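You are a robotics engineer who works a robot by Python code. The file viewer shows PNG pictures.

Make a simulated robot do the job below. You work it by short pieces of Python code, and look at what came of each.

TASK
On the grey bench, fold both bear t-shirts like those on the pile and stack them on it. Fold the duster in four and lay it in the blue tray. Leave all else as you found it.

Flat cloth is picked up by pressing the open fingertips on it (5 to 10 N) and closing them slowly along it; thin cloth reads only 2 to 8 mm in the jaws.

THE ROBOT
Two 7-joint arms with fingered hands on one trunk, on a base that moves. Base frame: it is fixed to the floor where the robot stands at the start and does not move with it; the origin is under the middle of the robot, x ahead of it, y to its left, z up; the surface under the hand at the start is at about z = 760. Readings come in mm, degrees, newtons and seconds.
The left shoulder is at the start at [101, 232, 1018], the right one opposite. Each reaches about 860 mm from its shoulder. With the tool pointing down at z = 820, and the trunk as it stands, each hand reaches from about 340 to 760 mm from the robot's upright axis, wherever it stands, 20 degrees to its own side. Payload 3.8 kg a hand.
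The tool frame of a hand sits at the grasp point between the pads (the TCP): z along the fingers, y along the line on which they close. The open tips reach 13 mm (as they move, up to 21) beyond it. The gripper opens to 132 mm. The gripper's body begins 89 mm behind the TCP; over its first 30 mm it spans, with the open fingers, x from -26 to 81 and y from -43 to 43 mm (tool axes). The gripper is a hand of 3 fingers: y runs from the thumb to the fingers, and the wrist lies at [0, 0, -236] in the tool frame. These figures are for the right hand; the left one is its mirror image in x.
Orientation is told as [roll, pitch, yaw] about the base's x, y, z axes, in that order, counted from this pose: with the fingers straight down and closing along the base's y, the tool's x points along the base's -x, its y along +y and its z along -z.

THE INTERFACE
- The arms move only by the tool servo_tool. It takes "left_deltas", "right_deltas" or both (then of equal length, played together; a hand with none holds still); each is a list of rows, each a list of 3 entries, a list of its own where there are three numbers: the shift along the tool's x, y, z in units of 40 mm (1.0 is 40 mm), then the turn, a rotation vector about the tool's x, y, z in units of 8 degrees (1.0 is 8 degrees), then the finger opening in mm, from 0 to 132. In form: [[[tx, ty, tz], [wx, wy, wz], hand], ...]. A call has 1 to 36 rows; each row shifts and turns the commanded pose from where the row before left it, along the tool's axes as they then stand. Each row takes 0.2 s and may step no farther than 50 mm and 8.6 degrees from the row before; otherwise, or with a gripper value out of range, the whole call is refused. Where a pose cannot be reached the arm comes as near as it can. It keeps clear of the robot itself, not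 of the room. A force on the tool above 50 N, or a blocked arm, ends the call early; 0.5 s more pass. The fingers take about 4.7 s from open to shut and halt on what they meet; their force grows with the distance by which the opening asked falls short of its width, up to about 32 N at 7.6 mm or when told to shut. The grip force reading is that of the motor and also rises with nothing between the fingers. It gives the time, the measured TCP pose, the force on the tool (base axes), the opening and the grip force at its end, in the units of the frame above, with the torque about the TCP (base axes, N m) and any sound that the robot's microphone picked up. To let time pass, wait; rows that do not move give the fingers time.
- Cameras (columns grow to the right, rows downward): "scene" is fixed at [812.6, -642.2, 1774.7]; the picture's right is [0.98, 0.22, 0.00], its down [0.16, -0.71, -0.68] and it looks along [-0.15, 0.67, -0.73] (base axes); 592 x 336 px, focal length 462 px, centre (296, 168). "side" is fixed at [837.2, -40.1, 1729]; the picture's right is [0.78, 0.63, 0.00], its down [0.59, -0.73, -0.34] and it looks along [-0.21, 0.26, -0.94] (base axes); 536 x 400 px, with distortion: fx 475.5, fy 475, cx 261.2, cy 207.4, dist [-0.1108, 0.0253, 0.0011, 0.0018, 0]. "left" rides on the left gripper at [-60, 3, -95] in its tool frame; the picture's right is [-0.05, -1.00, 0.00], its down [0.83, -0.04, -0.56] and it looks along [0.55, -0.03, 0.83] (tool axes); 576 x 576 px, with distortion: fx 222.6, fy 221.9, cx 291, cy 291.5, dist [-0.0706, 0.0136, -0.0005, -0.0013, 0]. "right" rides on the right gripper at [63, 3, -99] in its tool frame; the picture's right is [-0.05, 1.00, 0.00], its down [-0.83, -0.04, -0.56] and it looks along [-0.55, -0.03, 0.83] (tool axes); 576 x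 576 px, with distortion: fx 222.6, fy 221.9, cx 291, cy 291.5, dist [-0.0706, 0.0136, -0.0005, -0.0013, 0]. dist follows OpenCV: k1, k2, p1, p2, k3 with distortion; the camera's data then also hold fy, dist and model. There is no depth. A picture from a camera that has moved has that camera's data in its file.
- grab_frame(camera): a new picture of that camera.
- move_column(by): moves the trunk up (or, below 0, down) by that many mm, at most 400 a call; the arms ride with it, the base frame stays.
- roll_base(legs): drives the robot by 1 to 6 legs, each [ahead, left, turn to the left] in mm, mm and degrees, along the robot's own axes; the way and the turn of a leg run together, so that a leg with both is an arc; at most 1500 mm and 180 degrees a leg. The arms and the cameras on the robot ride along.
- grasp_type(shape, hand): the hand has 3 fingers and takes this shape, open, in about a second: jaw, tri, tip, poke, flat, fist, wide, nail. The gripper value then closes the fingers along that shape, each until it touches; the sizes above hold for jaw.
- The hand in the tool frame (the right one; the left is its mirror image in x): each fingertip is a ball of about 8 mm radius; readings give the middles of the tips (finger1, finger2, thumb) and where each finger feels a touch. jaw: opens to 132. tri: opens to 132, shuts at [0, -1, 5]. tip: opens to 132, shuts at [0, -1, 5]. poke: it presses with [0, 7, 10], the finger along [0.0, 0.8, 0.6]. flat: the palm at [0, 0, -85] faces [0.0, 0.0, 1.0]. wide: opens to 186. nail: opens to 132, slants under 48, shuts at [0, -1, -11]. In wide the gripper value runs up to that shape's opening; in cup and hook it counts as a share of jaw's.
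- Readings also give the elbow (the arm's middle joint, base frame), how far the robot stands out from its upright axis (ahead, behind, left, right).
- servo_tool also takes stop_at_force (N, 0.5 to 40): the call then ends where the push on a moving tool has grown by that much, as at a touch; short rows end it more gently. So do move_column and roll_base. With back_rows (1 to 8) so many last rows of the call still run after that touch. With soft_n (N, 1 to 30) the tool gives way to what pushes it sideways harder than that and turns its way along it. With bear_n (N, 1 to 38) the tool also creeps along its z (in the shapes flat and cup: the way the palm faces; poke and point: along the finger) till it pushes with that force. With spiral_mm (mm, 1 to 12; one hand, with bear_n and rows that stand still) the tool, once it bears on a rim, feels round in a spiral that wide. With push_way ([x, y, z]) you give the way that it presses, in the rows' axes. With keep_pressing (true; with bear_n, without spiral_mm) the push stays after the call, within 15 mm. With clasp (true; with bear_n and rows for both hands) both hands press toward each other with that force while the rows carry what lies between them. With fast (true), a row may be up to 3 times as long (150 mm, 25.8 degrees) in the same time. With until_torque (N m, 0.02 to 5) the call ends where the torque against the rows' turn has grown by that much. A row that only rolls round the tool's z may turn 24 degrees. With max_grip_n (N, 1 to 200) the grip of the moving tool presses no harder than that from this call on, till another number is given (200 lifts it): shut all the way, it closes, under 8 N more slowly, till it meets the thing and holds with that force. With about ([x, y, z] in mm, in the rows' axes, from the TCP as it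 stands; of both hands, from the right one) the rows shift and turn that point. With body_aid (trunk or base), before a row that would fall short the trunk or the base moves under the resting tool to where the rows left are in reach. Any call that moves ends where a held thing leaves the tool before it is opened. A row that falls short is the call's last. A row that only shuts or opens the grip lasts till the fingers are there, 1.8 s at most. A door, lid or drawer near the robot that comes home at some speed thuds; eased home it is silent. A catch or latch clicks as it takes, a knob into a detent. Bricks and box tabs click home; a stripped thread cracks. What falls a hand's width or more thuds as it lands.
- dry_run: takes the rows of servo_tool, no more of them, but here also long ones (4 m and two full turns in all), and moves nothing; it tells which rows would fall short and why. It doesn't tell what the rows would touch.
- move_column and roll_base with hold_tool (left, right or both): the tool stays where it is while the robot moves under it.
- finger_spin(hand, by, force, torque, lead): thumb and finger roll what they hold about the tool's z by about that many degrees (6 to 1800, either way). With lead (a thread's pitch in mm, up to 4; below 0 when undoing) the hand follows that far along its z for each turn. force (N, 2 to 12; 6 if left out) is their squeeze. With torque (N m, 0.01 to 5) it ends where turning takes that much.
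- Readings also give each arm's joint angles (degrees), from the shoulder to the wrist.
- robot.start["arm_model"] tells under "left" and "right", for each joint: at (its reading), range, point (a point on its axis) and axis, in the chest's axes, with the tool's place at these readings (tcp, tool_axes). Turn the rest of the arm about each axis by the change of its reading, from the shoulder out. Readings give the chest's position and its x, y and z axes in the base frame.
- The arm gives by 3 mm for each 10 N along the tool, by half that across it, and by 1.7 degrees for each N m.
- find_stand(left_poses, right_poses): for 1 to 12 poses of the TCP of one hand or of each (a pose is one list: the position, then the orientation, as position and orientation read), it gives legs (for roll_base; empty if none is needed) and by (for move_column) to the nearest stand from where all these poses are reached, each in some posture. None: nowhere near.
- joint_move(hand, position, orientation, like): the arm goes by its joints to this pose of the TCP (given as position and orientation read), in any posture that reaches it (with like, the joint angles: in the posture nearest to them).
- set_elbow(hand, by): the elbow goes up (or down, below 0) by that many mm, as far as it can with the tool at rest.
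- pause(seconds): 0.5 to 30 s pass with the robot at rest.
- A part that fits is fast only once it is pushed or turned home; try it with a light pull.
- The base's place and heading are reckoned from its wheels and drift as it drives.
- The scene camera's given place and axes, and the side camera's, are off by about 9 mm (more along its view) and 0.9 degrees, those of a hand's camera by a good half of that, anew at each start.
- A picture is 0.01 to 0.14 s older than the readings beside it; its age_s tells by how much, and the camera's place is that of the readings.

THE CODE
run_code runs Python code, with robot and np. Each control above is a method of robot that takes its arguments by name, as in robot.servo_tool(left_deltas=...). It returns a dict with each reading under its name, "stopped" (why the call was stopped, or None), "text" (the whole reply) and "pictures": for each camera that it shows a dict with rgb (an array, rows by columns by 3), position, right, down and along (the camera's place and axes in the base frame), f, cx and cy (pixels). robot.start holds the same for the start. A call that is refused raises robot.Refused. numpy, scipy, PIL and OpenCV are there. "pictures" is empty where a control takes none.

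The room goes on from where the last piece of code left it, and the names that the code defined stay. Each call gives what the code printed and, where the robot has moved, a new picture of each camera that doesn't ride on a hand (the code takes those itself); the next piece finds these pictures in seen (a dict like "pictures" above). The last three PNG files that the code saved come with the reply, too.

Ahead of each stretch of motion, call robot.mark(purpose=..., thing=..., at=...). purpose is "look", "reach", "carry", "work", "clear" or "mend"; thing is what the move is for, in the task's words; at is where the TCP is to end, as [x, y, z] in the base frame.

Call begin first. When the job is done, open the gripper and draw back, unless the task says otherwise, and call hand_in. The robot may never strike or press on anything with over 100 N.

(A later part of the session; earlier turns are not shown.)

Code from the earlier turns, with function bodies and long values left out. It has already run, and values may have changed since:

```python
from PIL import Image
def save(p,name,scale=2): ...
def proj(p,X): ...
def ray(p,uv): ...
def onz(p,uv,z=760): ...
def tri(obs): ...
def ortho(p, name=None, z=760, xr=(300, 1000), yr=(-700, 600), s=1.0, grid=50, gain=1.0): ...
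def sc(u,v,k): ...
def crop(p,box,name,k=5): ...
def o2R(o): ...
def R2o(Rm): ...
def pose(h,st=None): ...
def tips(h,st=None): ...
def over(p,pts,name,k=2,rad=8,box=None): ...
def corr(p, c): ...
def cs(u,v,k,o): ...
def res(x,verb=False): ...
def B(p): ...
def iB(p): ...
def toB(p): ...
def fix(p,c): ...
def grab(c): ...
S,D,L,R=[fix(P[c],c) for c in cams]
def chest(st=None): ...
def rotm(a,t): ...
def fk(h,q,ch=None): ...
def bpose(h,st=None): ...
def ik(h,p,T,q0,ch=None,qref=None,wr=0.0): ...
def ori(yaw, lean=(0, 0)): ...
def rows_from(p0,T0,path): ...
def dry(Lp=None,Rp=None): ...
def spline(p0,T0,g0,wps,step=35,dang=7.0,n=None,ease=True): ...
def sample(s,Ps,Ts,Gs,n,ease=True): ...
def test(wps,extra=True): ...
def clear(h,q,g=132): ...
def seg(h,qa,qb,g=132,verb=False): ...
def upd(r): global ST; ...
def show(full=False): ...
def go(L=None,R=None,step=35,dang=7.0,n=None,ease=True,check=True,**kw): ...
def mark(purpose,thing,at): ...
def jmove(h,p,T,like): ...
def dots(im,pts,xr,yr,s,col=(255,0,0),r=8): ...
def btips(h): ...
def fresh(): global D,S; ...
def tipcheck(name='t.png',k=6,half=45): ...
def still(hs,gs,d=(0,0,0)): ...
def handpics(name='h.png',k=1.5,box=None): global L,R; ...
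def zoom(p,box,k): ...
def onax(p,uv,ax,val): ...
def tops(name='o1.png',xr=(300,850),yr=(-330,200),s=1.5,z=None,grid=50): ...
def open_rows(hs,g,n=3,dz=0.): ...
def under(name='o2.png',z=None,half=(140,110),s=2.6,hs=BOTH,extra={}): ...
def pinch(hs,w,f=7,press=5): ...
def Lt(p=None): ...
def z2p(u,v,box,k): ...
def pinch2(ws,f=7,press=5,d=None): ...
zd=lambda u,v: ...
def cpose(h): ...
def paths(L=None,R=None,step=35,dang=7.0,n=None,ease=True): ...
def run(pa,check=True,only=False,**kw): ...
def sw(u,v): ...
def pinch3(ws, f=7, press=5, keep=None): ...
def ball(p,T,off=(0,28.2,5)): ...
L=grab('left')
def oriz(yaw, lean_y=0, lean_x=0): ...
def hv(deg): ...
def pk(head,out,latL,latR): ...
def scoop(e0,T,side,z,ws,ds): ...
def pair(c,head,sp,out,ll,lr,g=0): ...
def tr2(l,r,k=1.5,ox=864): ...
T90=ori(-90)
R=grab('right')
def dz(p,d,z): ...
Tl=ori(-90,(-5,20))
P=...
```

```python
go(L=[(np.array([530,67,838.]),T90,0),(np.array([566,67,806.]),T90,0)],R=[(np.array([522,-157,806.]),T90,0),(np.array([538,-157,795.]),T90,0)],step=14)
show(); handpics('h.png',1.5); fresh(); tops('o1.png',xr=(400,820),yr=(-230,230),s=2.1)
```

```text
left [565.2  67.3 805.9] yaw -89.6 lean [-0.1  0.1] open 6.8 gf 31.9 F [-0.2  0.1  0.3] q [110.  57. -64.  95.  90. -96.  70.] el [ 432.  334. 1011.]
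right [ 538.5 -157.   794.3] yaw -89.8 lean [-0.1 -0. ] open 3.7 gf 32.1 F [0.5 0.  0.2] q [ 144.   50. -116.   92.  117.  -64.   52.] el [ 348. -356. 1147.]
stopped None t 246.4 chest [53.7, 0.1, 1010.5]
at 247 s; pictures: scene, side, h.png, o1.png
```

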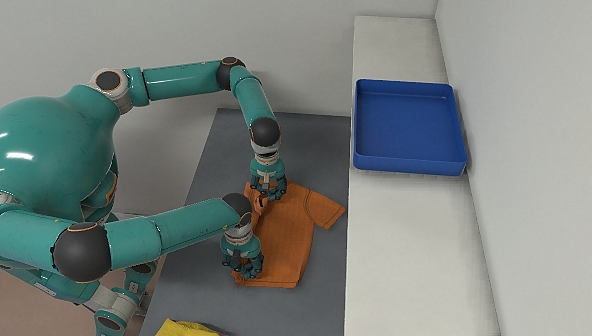

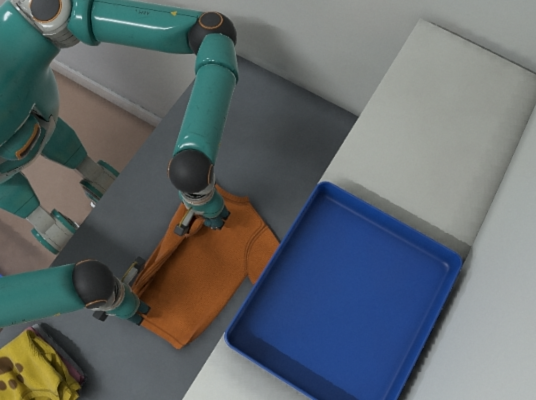

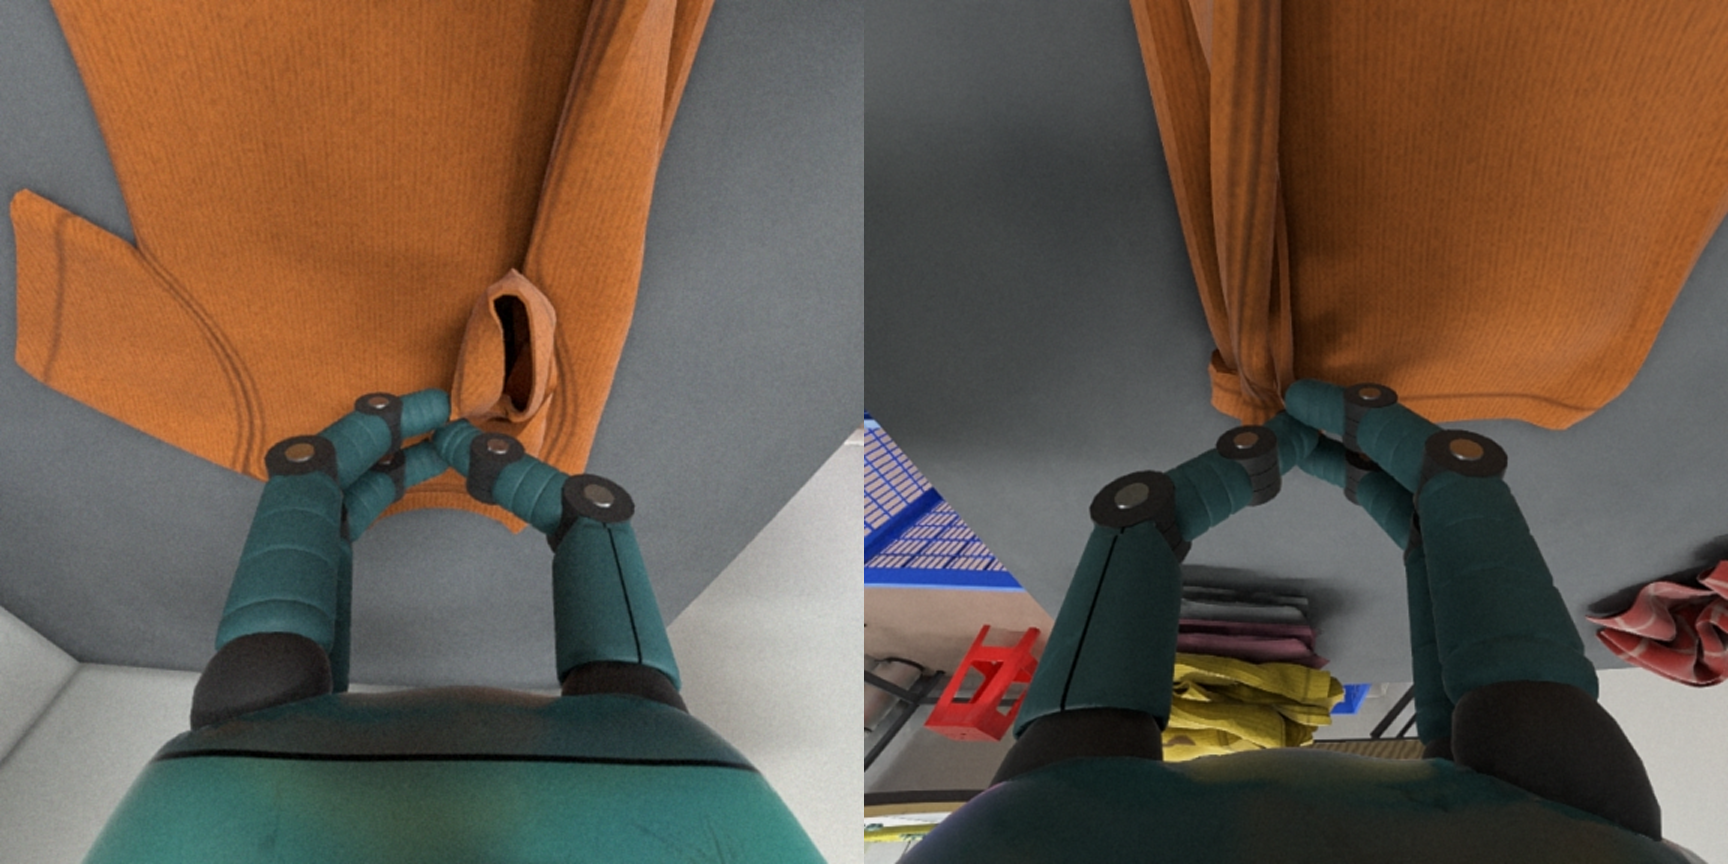

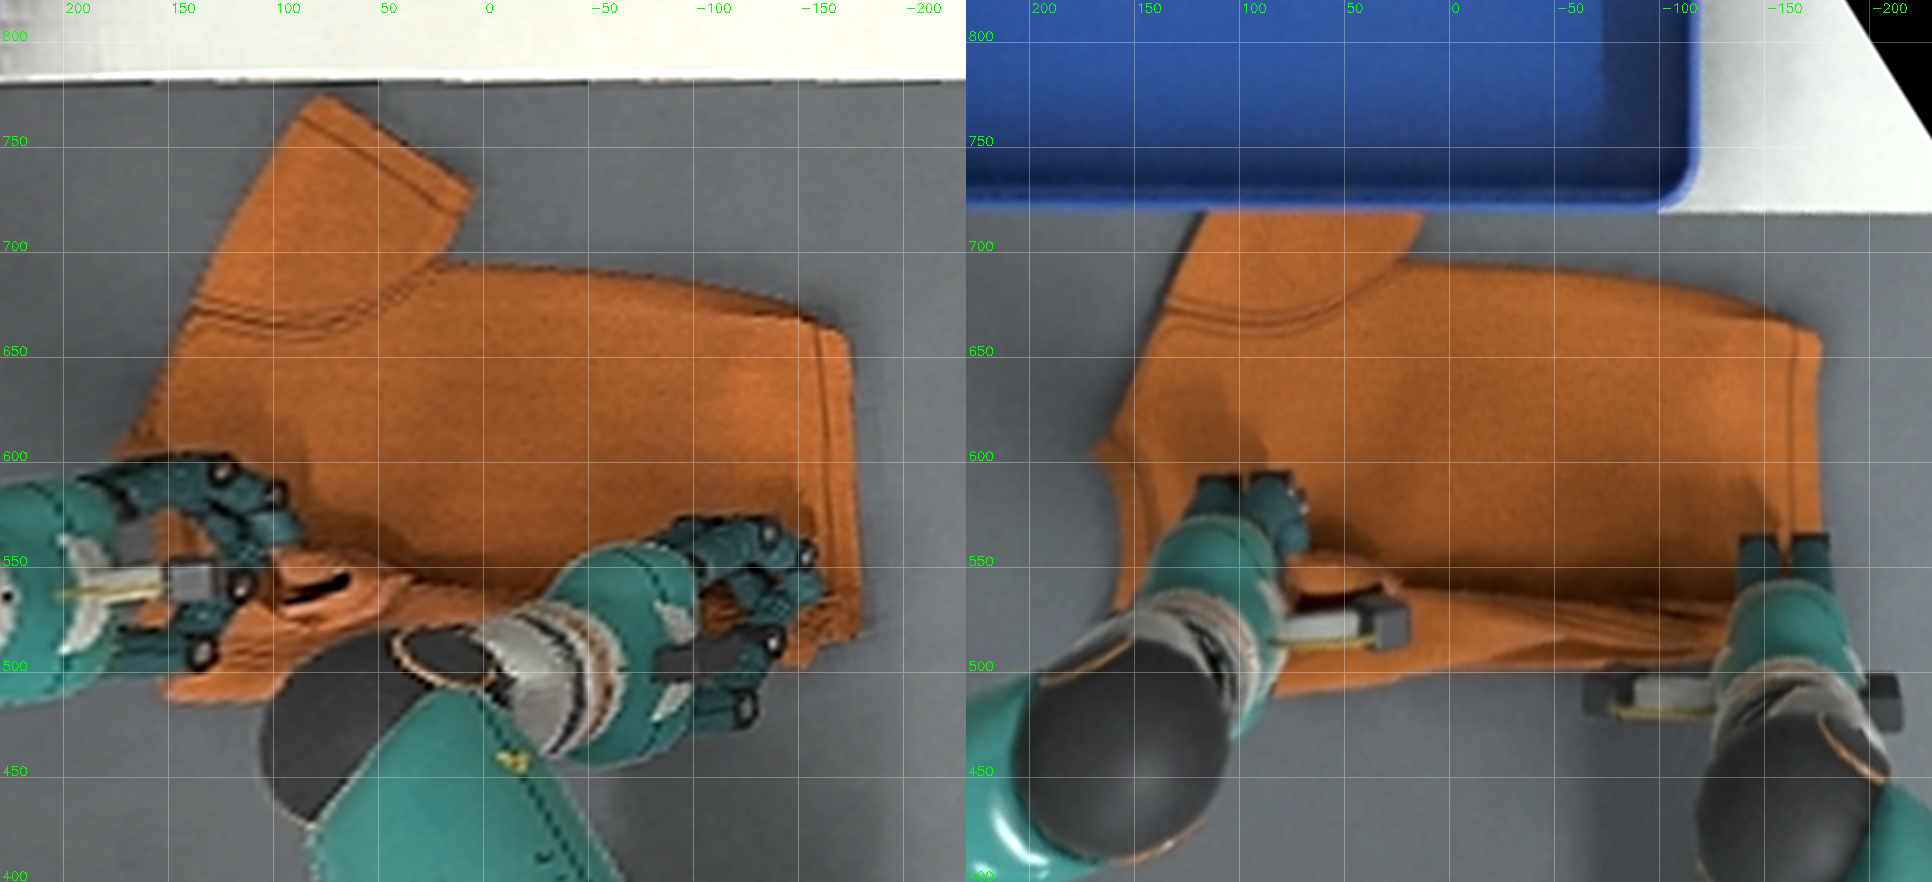

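```python
def rowsL(lst,yaw=-90): return [(np.array(x[:3],float),ori(yaw,(x[3],0)),x[4]) for x in lst]
PL=rowsL([(568,67,801,7,0),(570,67,797,15,0),(572,66,794,23,0),(574,66,792,30,0),(577,65,793,37,0),(581,64,794,37,14),(587,61,795,33,20),(595,58,795,27,24),(604,54,793,20,24),(615,50,791,13,24),(627,45,789,6,24),(640,41,788,0,24),(653,37,789,-5,24),(664,36,800,-8,25),(672,38,825,-10,27)])
PR=rowsL([(537,-157,791,6,0),(536,-157,788,12,0),(535,-157,786,18,0),(535,-157,785,24,0),(535,-157,786,29,0),(538,-157,788,29,14),(542,-157,789,26,20),(548,-157,789,21,24),(555,-157,788,15,24),(563,-157,786,9,24),(572,-157,785,4,24),(582,-157,785,0,24),(592,-157,786,-3,24),(602,-157,798,-4,25),(615,-157,825,-4,27)])
run({'left':PL,'right':PR})
show(); handpics('h.png',1.5); fresh(); tops('o1.png',xr=(400,820),yr=(-230,230),s=2.1)
```

```text
left [673.   37.6 824.6] yaw -90.0 lean [-9.6 -0.2] open 26.9 gf 0.1 F [-0.2  0.4 -0.1] q [133.  49. -98.  71. 102. -75.  56.] el [ 440.  261. 1096.]
right [ 614.7 -157.4  824.7] yaw -90.0 lean [-3.8 -0. ] open 26.2 gf 0.0 F [ 0.4 -0.1  0.3] q [ 142.   44. -114.   72.  120.  -69.   41.] el [ 363. -324. 1137.]
stopped None t 254.1 chest [54.0, 0.1, 1009.2]
at 254 s; pictures: scene, side, h.png, o1.png
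```

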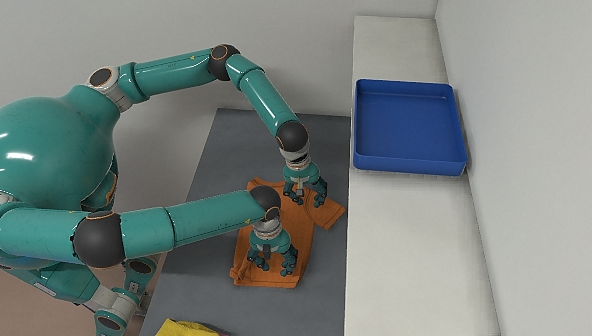

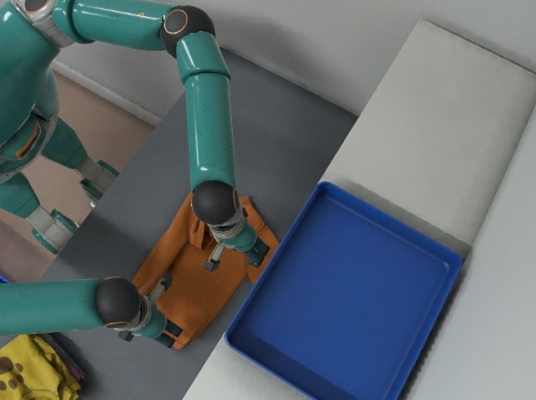

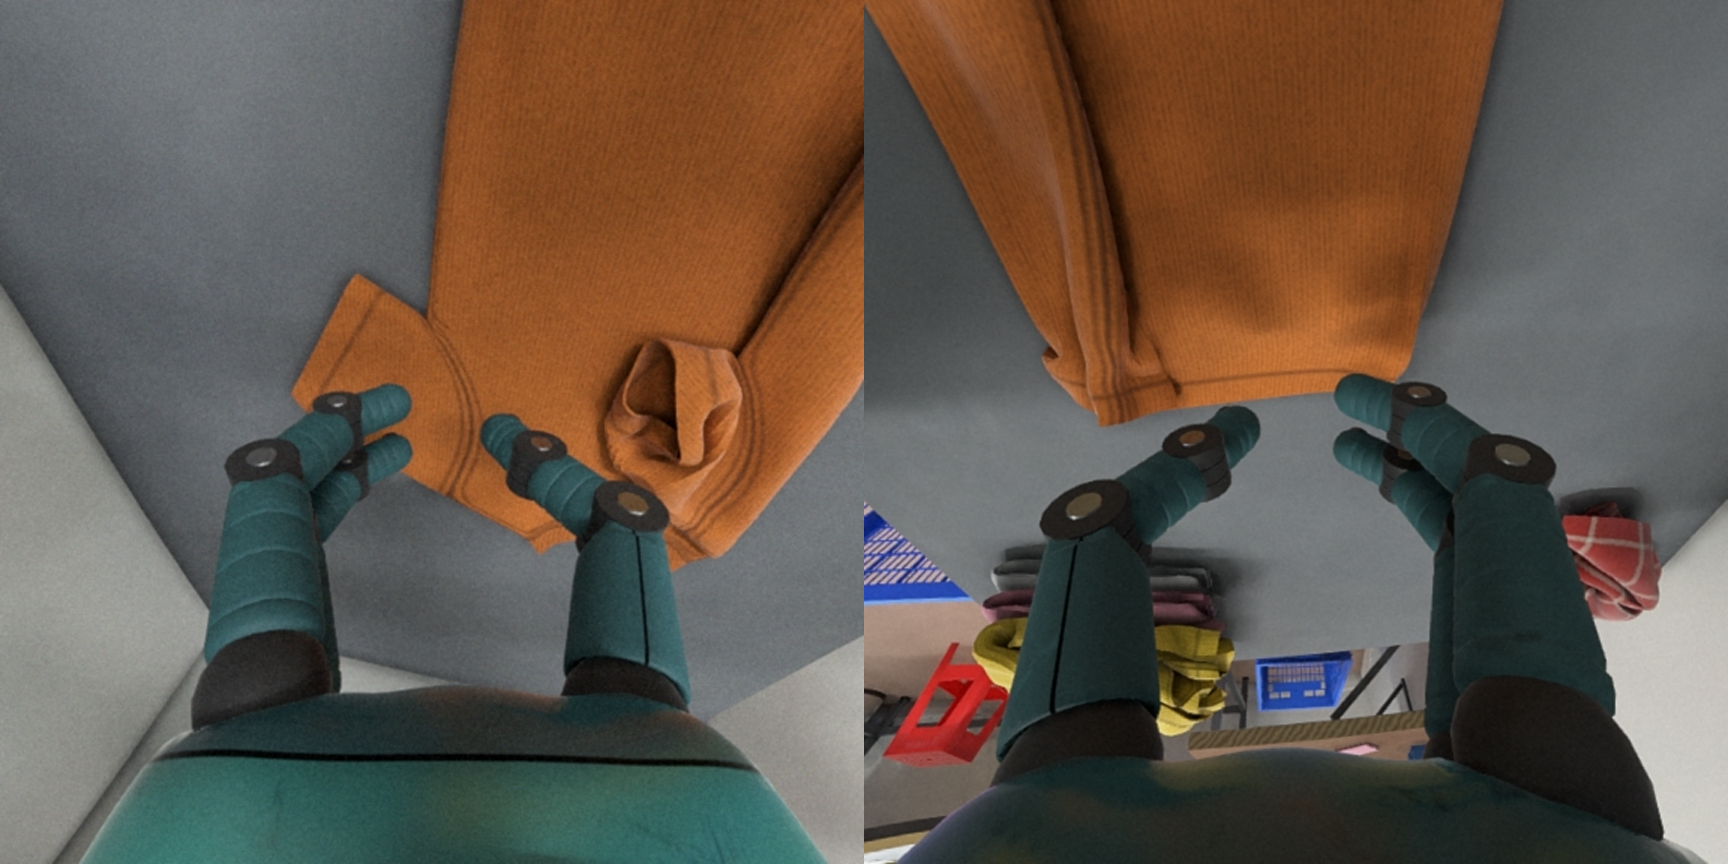

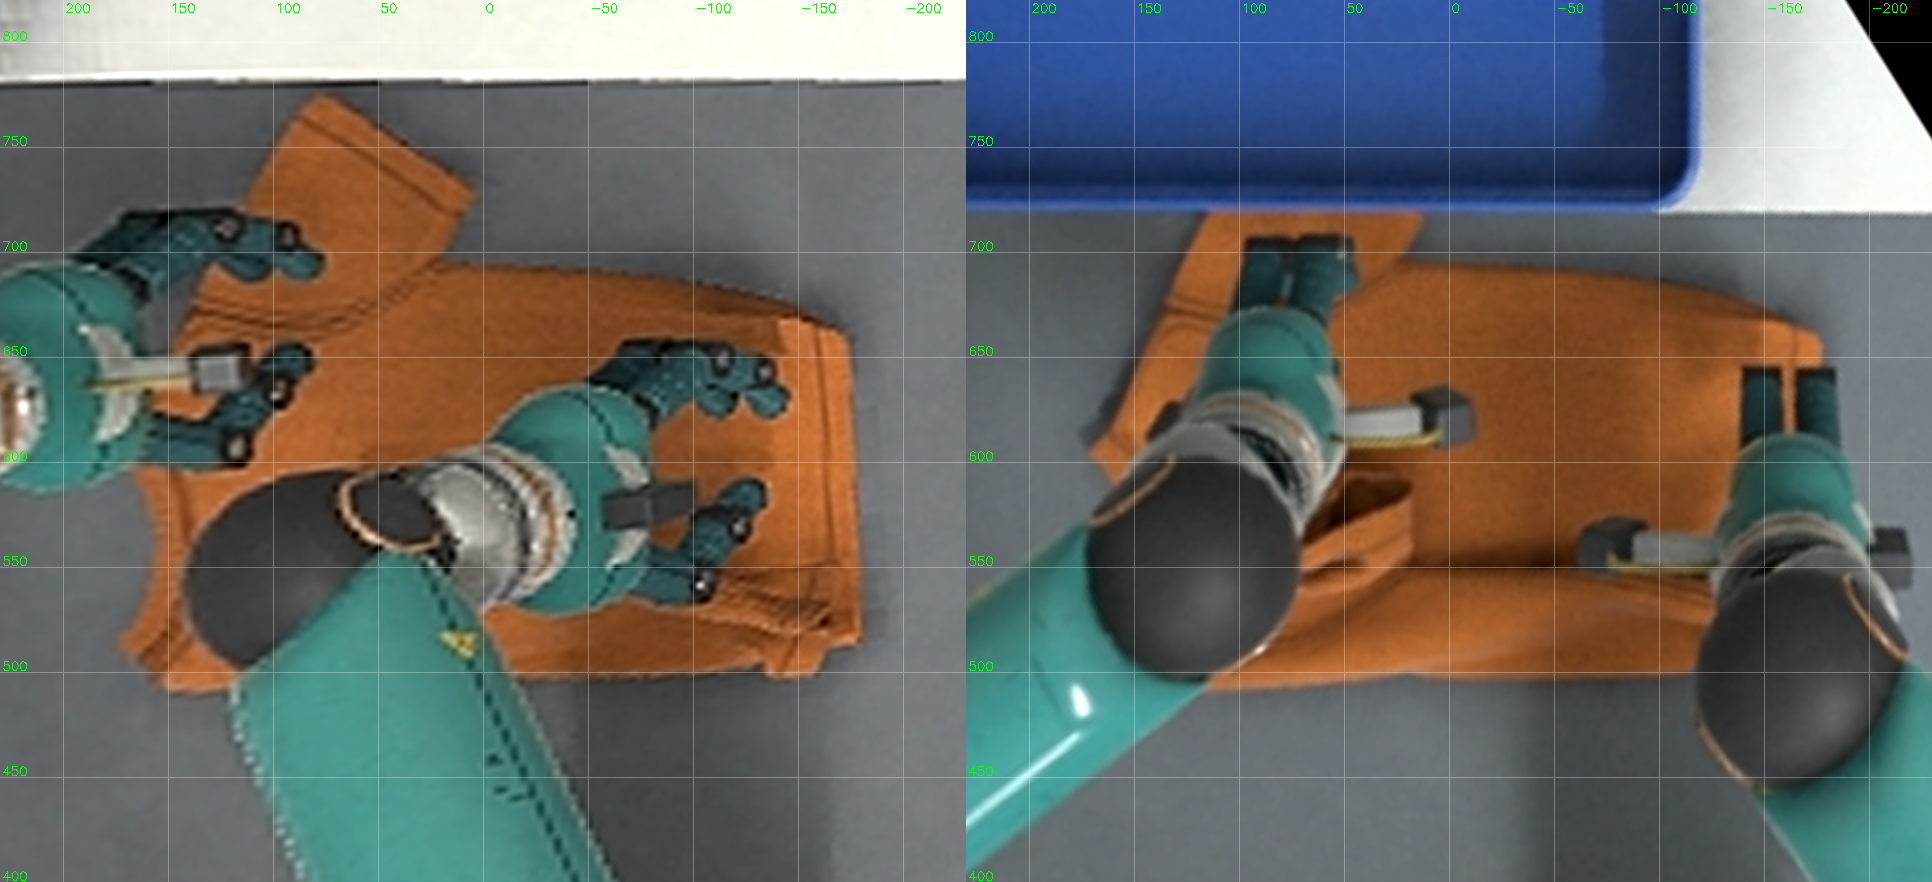

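```python
Image.fromarray(np.hstack([zoom(L,(370,190,540,390),4.5),zoom(R,(80,130,250,330),4.5)])).save('z.png')
LT=Lt()
Image.fromarray(np.hstack([ortho(L,None,z=785,xr=(470,660),yr=(-40,170),s=4.2,grid=25,gain=1.3),ortho(D,None,z=785,xr=(470,660),yr=(-40,170),s=4.2,grid=25,gain=1.5)])).save('o2.png')
print(L['position'],R['position'],D['position'])
```

```text
[662.78600789 -35.06694538 930.9805626 ] [612.3810013  -93.01289992 924.09240948] [ 827.31297618 -138.00296443 1733.00280641]
at 254 s; pictures: z.png, o2.png
```

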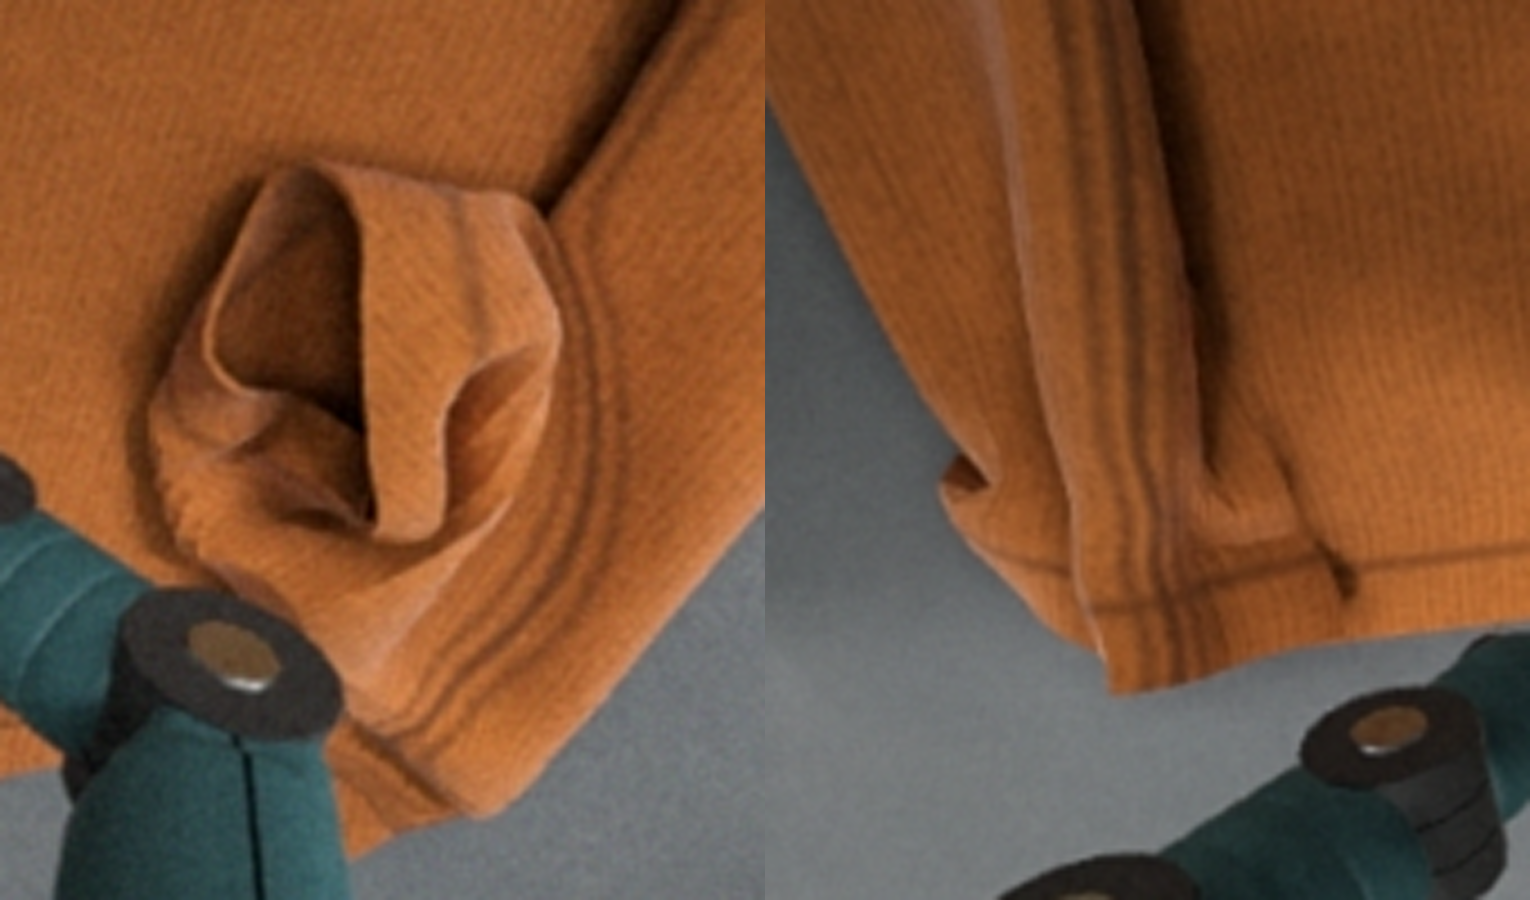

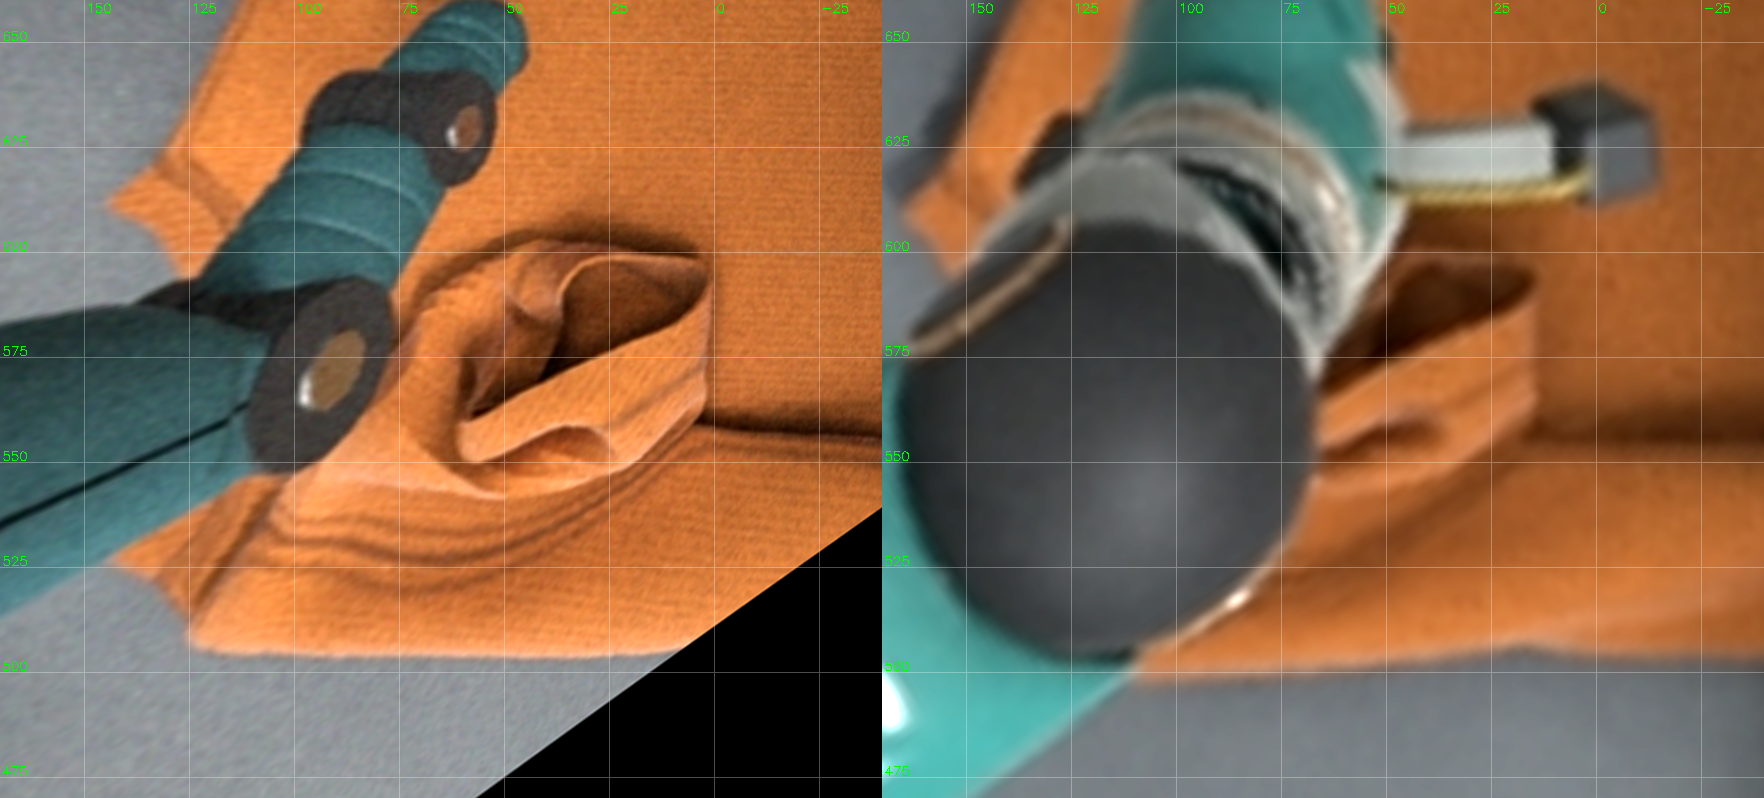

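```python
mark('work','orange bear t-shirt',(630,55,790))
def fb(p,lean,w=27):
    T=ori(-90,(lean,0)); return (ball(p,T,(0,w/2+8,5)),T,w)
go(L=[fb((600,46,822),4),fb((535,50,812),12),fb((526,50,793),13)],R=[(np.array([640,-142,826.]),T90,28),(np.array([655,-130,820.]),T90,30),(np.array([658,-128,815.]),T90,30)],step=28)
PL=[fb((531,50,788),13),fb((540,50,785),12),fb((551,50,783.5),11),fb((563,50,782.5),10),fb((576,51,781.5),9),fb((589,52,780.5),8),fb((602,53,779.5),6),fb((615,54,779),4),fb((628,55,778.5),3),fb((641,55,779),2),fb((655,56,786),0),fb((672,58,803),-4),fb((690,60,820),-9)]
run({'left':PL})
show(); handpics('h.png',1.5); fresh(); tops('o1.png',xr=(400,820),yr=(-230,230),s=2.1)
```

```text
left [669.1  59.2 821.6] yaw -90.3 lean [-8.8 -0.1] open 27.1 gf 0.2 F [ 0.1 -0.2  0.1] q [132.  52. -98.  74. 102. -75.  55.] el [ 436.  281. 1097.]
right [ 658.2 -128.1  815.2] yaw -90.1 lean [-0.1  0.2] open 28.8 gf 0.1 F [ 0.3 -0.   0.5] q [ 136.   29. -111.   43.  124.  -80.   30.] el [ 388. -252. 1086.]
stopped None t 259.2 chest [54.1, 0.1, 1008.9]
at 259 s; pictures: scene, side, h.png, o1.png
```

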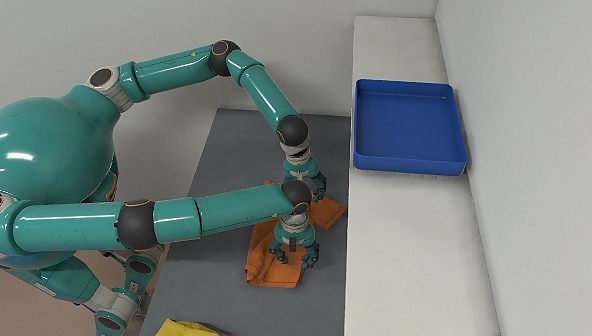

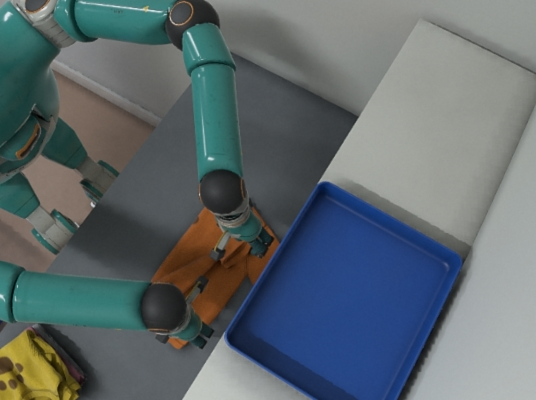

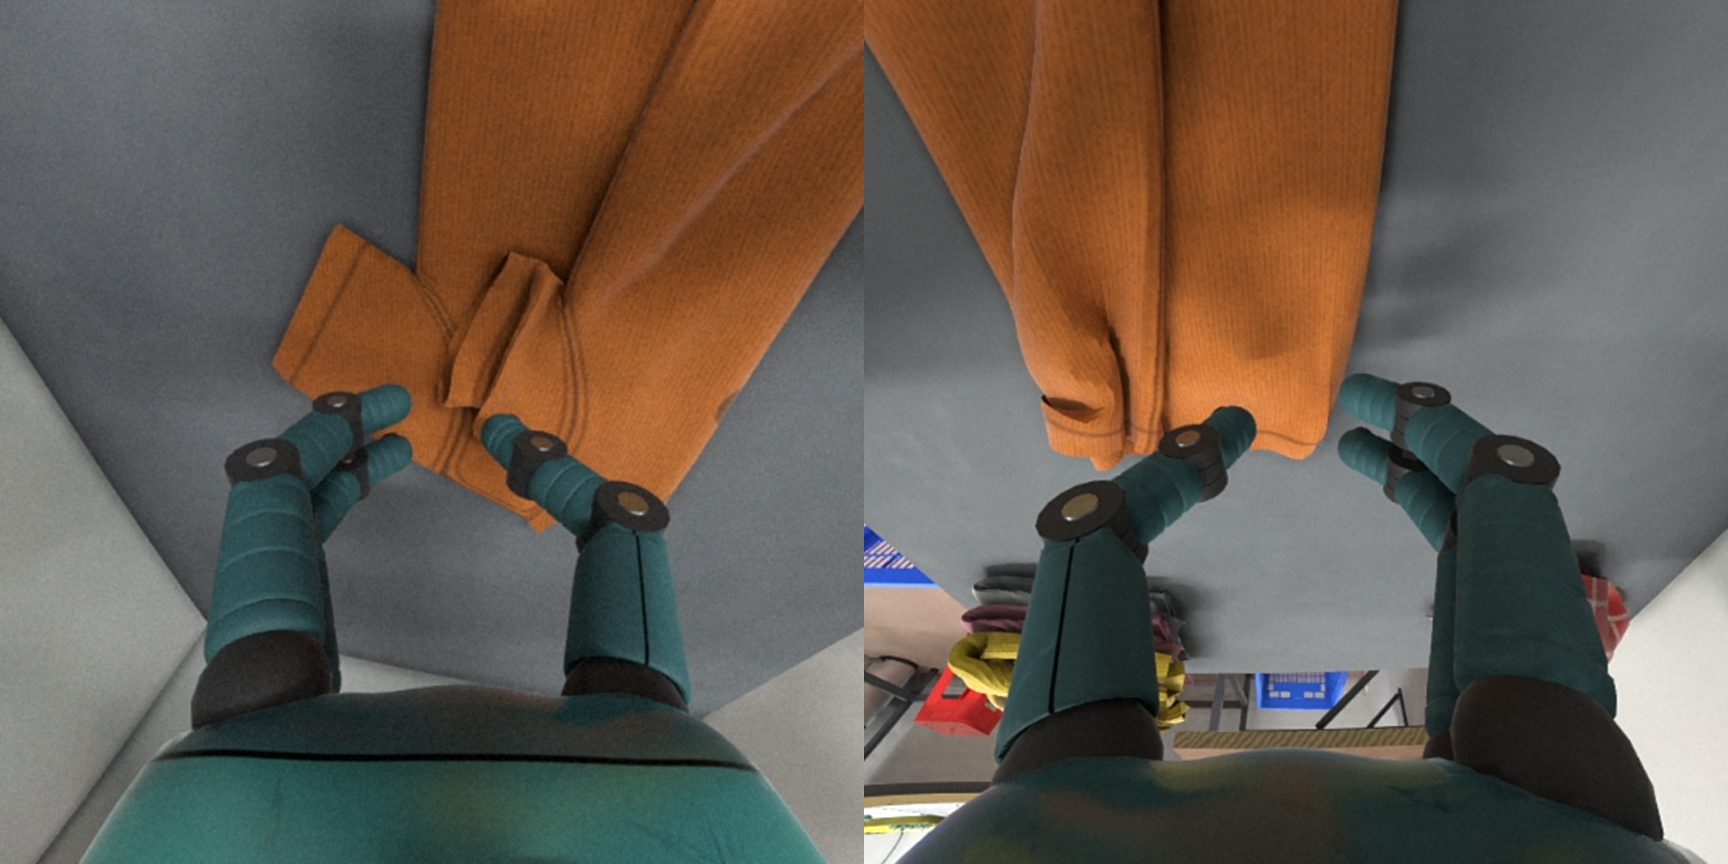

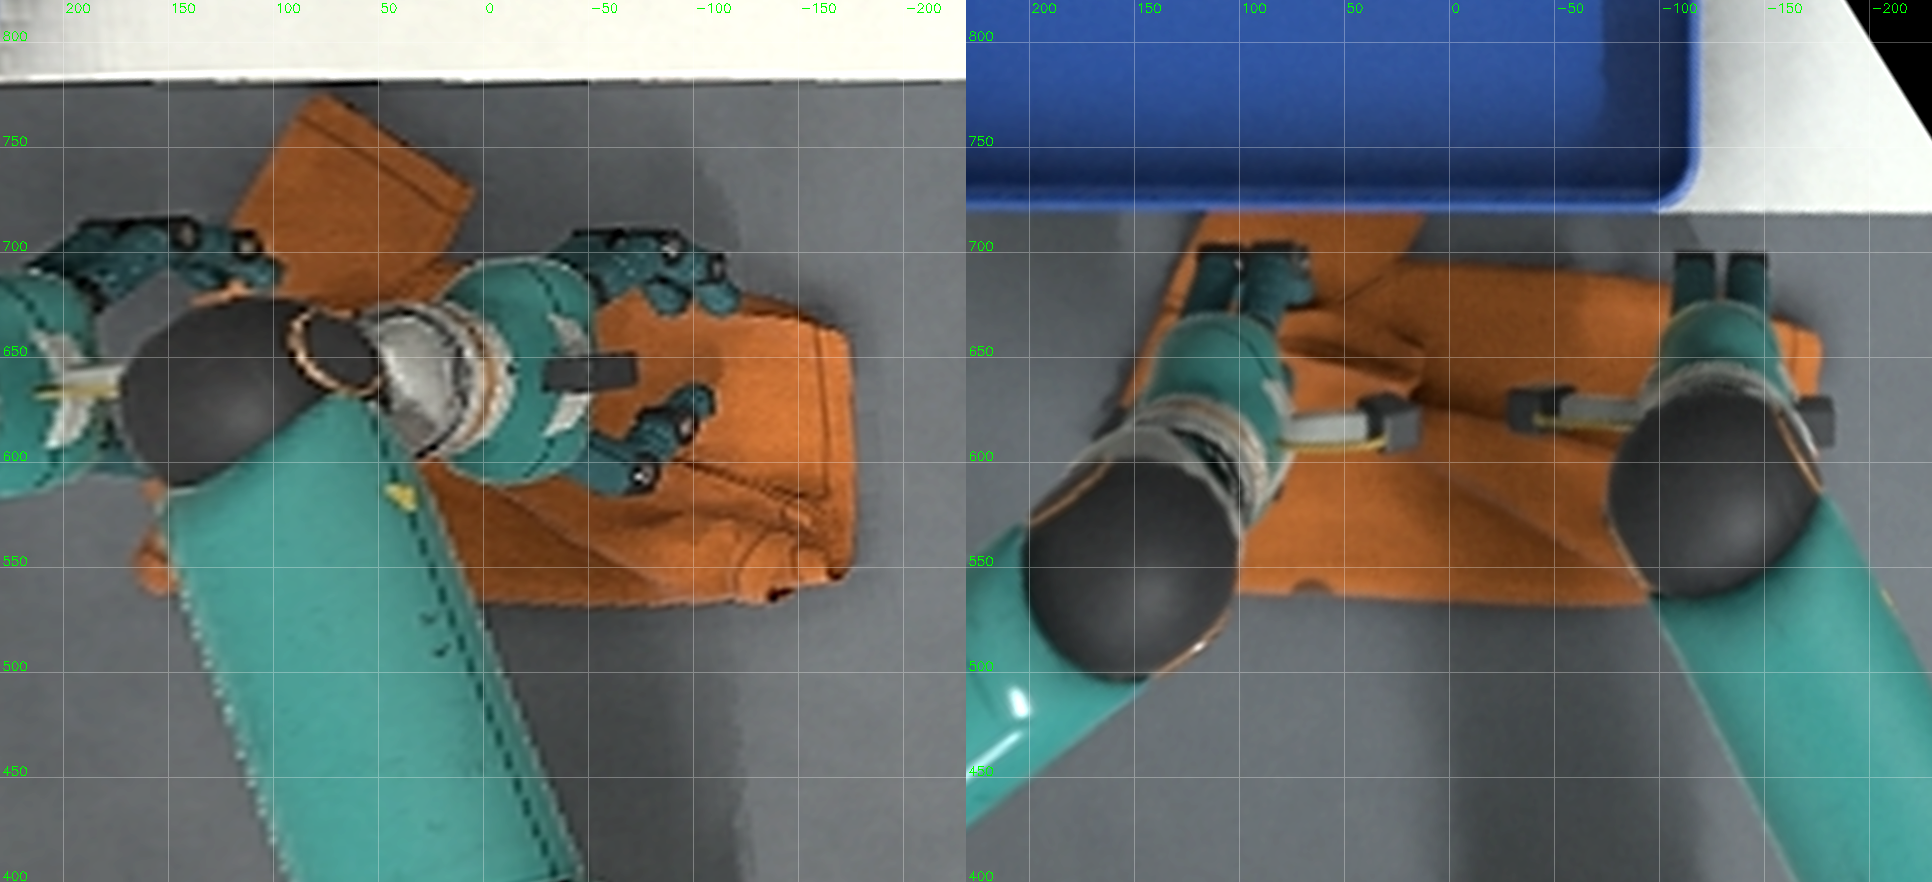

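```python
Image.fromarray(np.hstack([zoom(L,(260,120,520,380),3.4),zoom(R,(60,70,320,330),3.4)])).save('z.png')
LT=Lt()
Image.fromarray(np.hstack([ortho(LT,None,z=775,xr=(490,720),yr=(-100,190),s=3.3,grid=25,gain=1.3),ortho(R,None,z=775,xr=(490,720),yr=(-200,60),s=3.3,grid=25,gain=1.3)])).save('o2.png')
print(L['position'],R['position'],D['position'])
```

```text
[659.7716217  -13.52528953 928.37176984] [662.46003714 -63.30754905 914.14176213] [ 827.31297618 -138.00296443 1733.00280641]
at 259 s; pictures: z.png, o2.png
```

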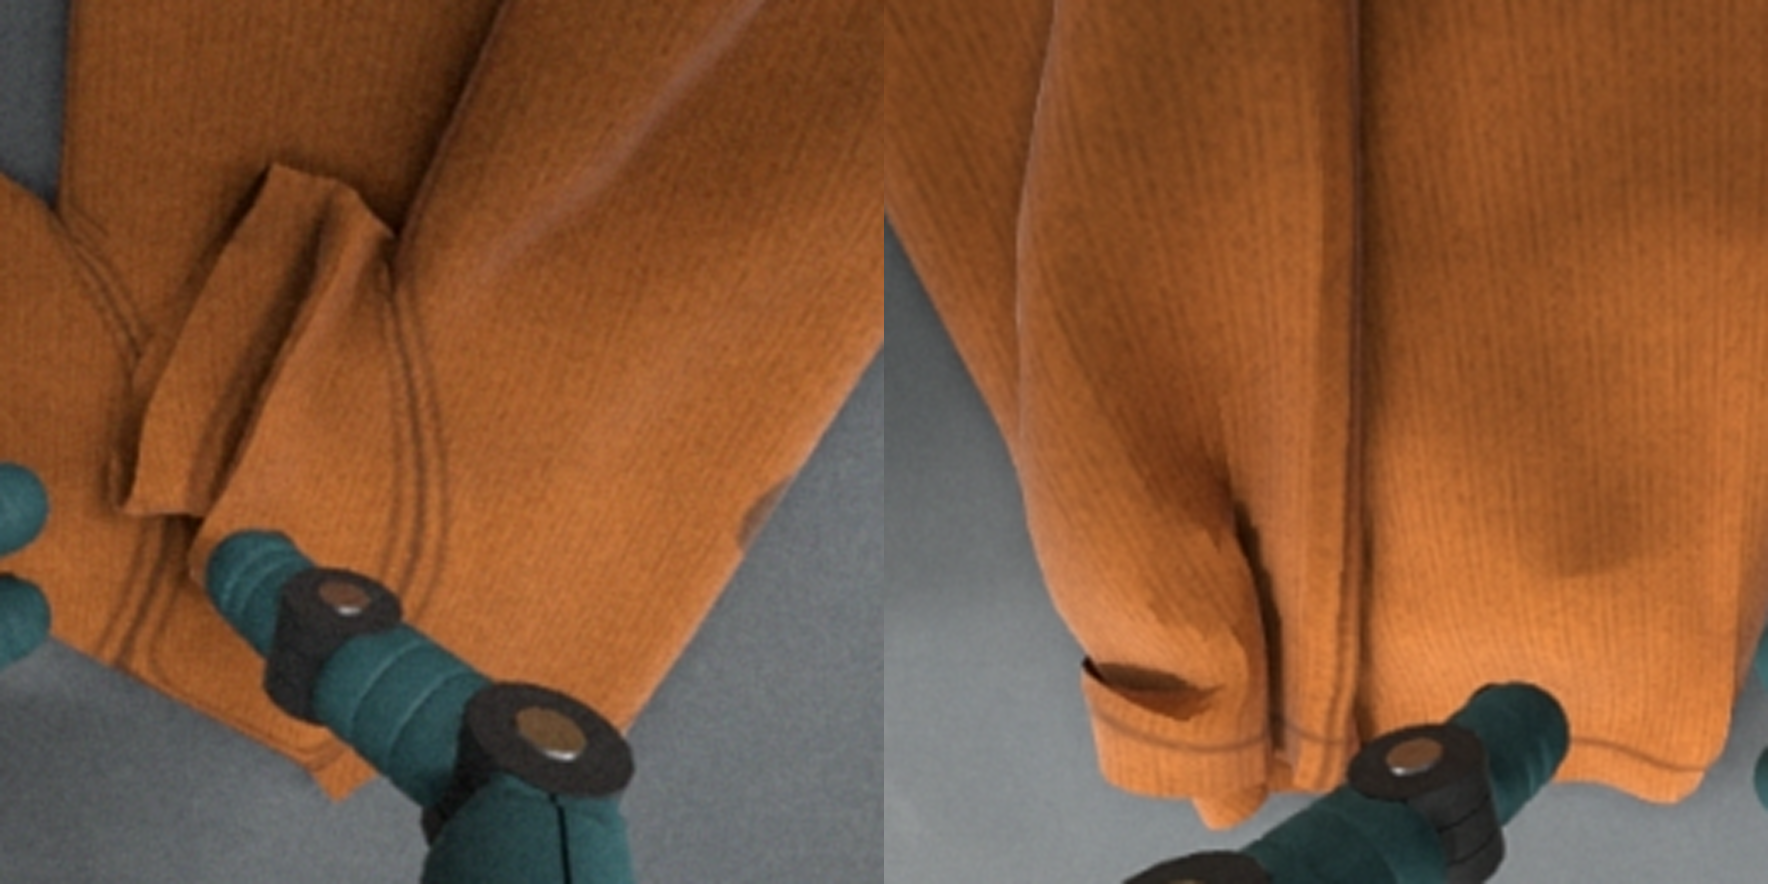

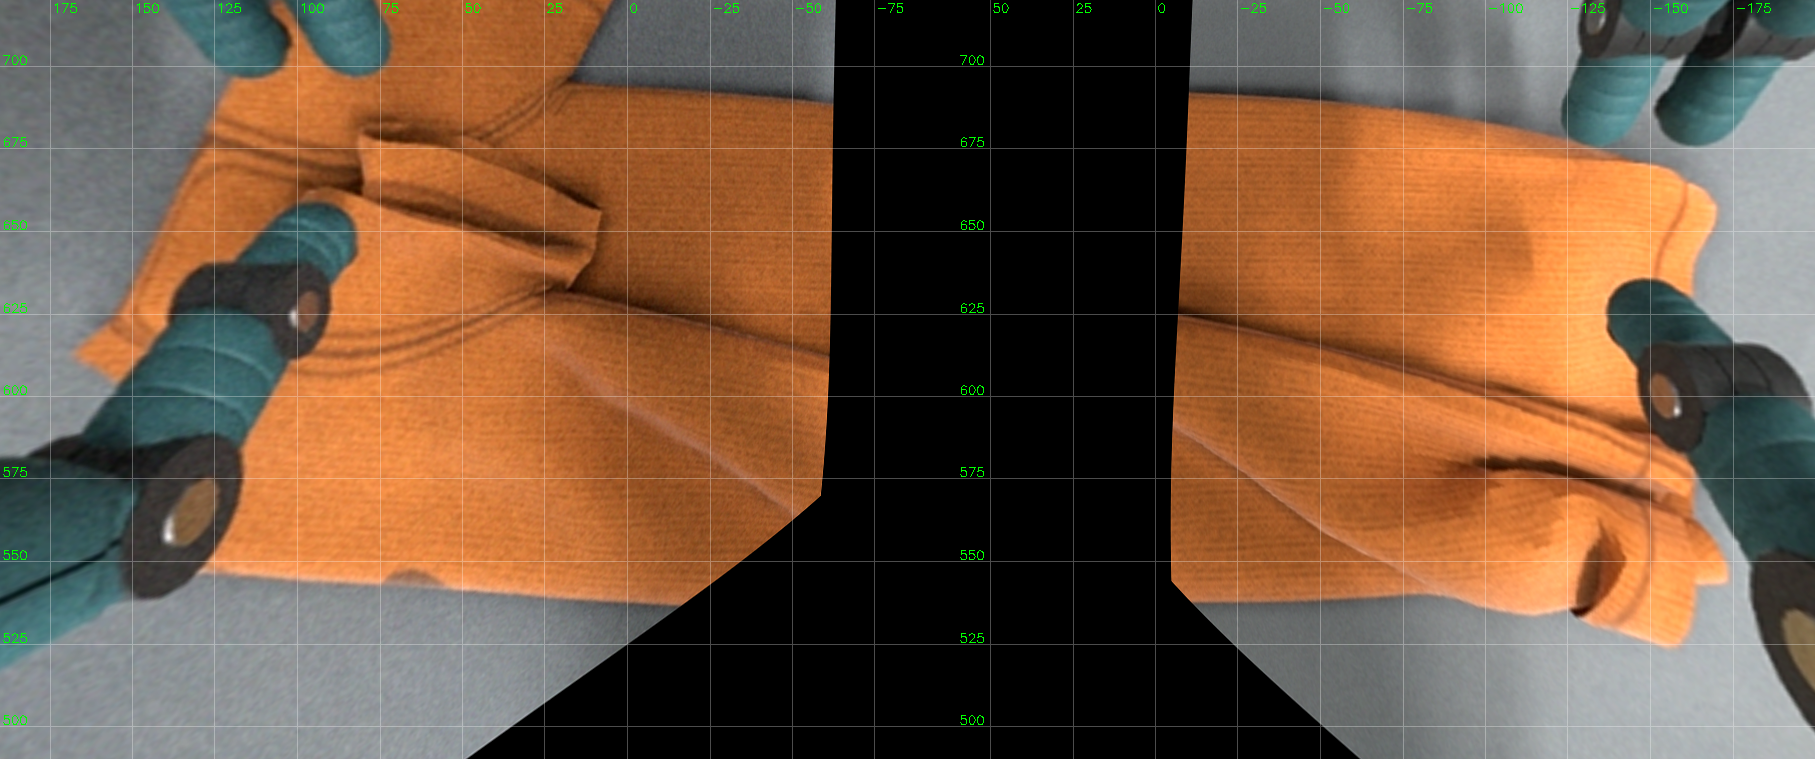

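```python
mark('mend','orange bear t-shirt',(510,60,785))
go(L=[(np.array([625,60,815.]),ori(-90,(-3,0)),27),(np.array([602,60,795.]),T90,27),(np.array([596,60,785.]),T90,27),(np.array([575,60,784.5]),T90,27),(np.array([553,60,784.5]),T90,27)],
   R=[(np.array([595,-120,815.]),T90,24),(np.array([570,-116,796.]),T90,22),(np.array([564,-116,784.5]),T90,22),(np.array([547,-116,784.]),T90,22),(np.array([529,-116,784.]),T90,22)],step=13)
show(); handpics('h.png',1.5); fresh(); tops('o1.png',xr=(400,820),yr=(-230,230),s=2.1)
```

```text
left [553.   59.7 785. ] yaw -89.9 lean [-0.1  0.2] open 27.1 gf 0.0 F [ 0.3  0.1 -0.1] q [ 132.   59. -100.   98.  105.  -73.   70.] el [ 424.  319. 1100.]
right [ 529.2 -116.4  784.1] yaw -90.1 lean [-0.2 -0.2] open 23.3 gf 0.0 F [ 0.7 -0.2  0.2] q [ 145.   45. -116.   92.  118.  -62.   56.] el [ 357. -328. 1146.]
stopped None t 262.4 chest [54.0, 0.1, 1008.1]
at 262 s; pictures: scene, side, h.png, o1.png
```

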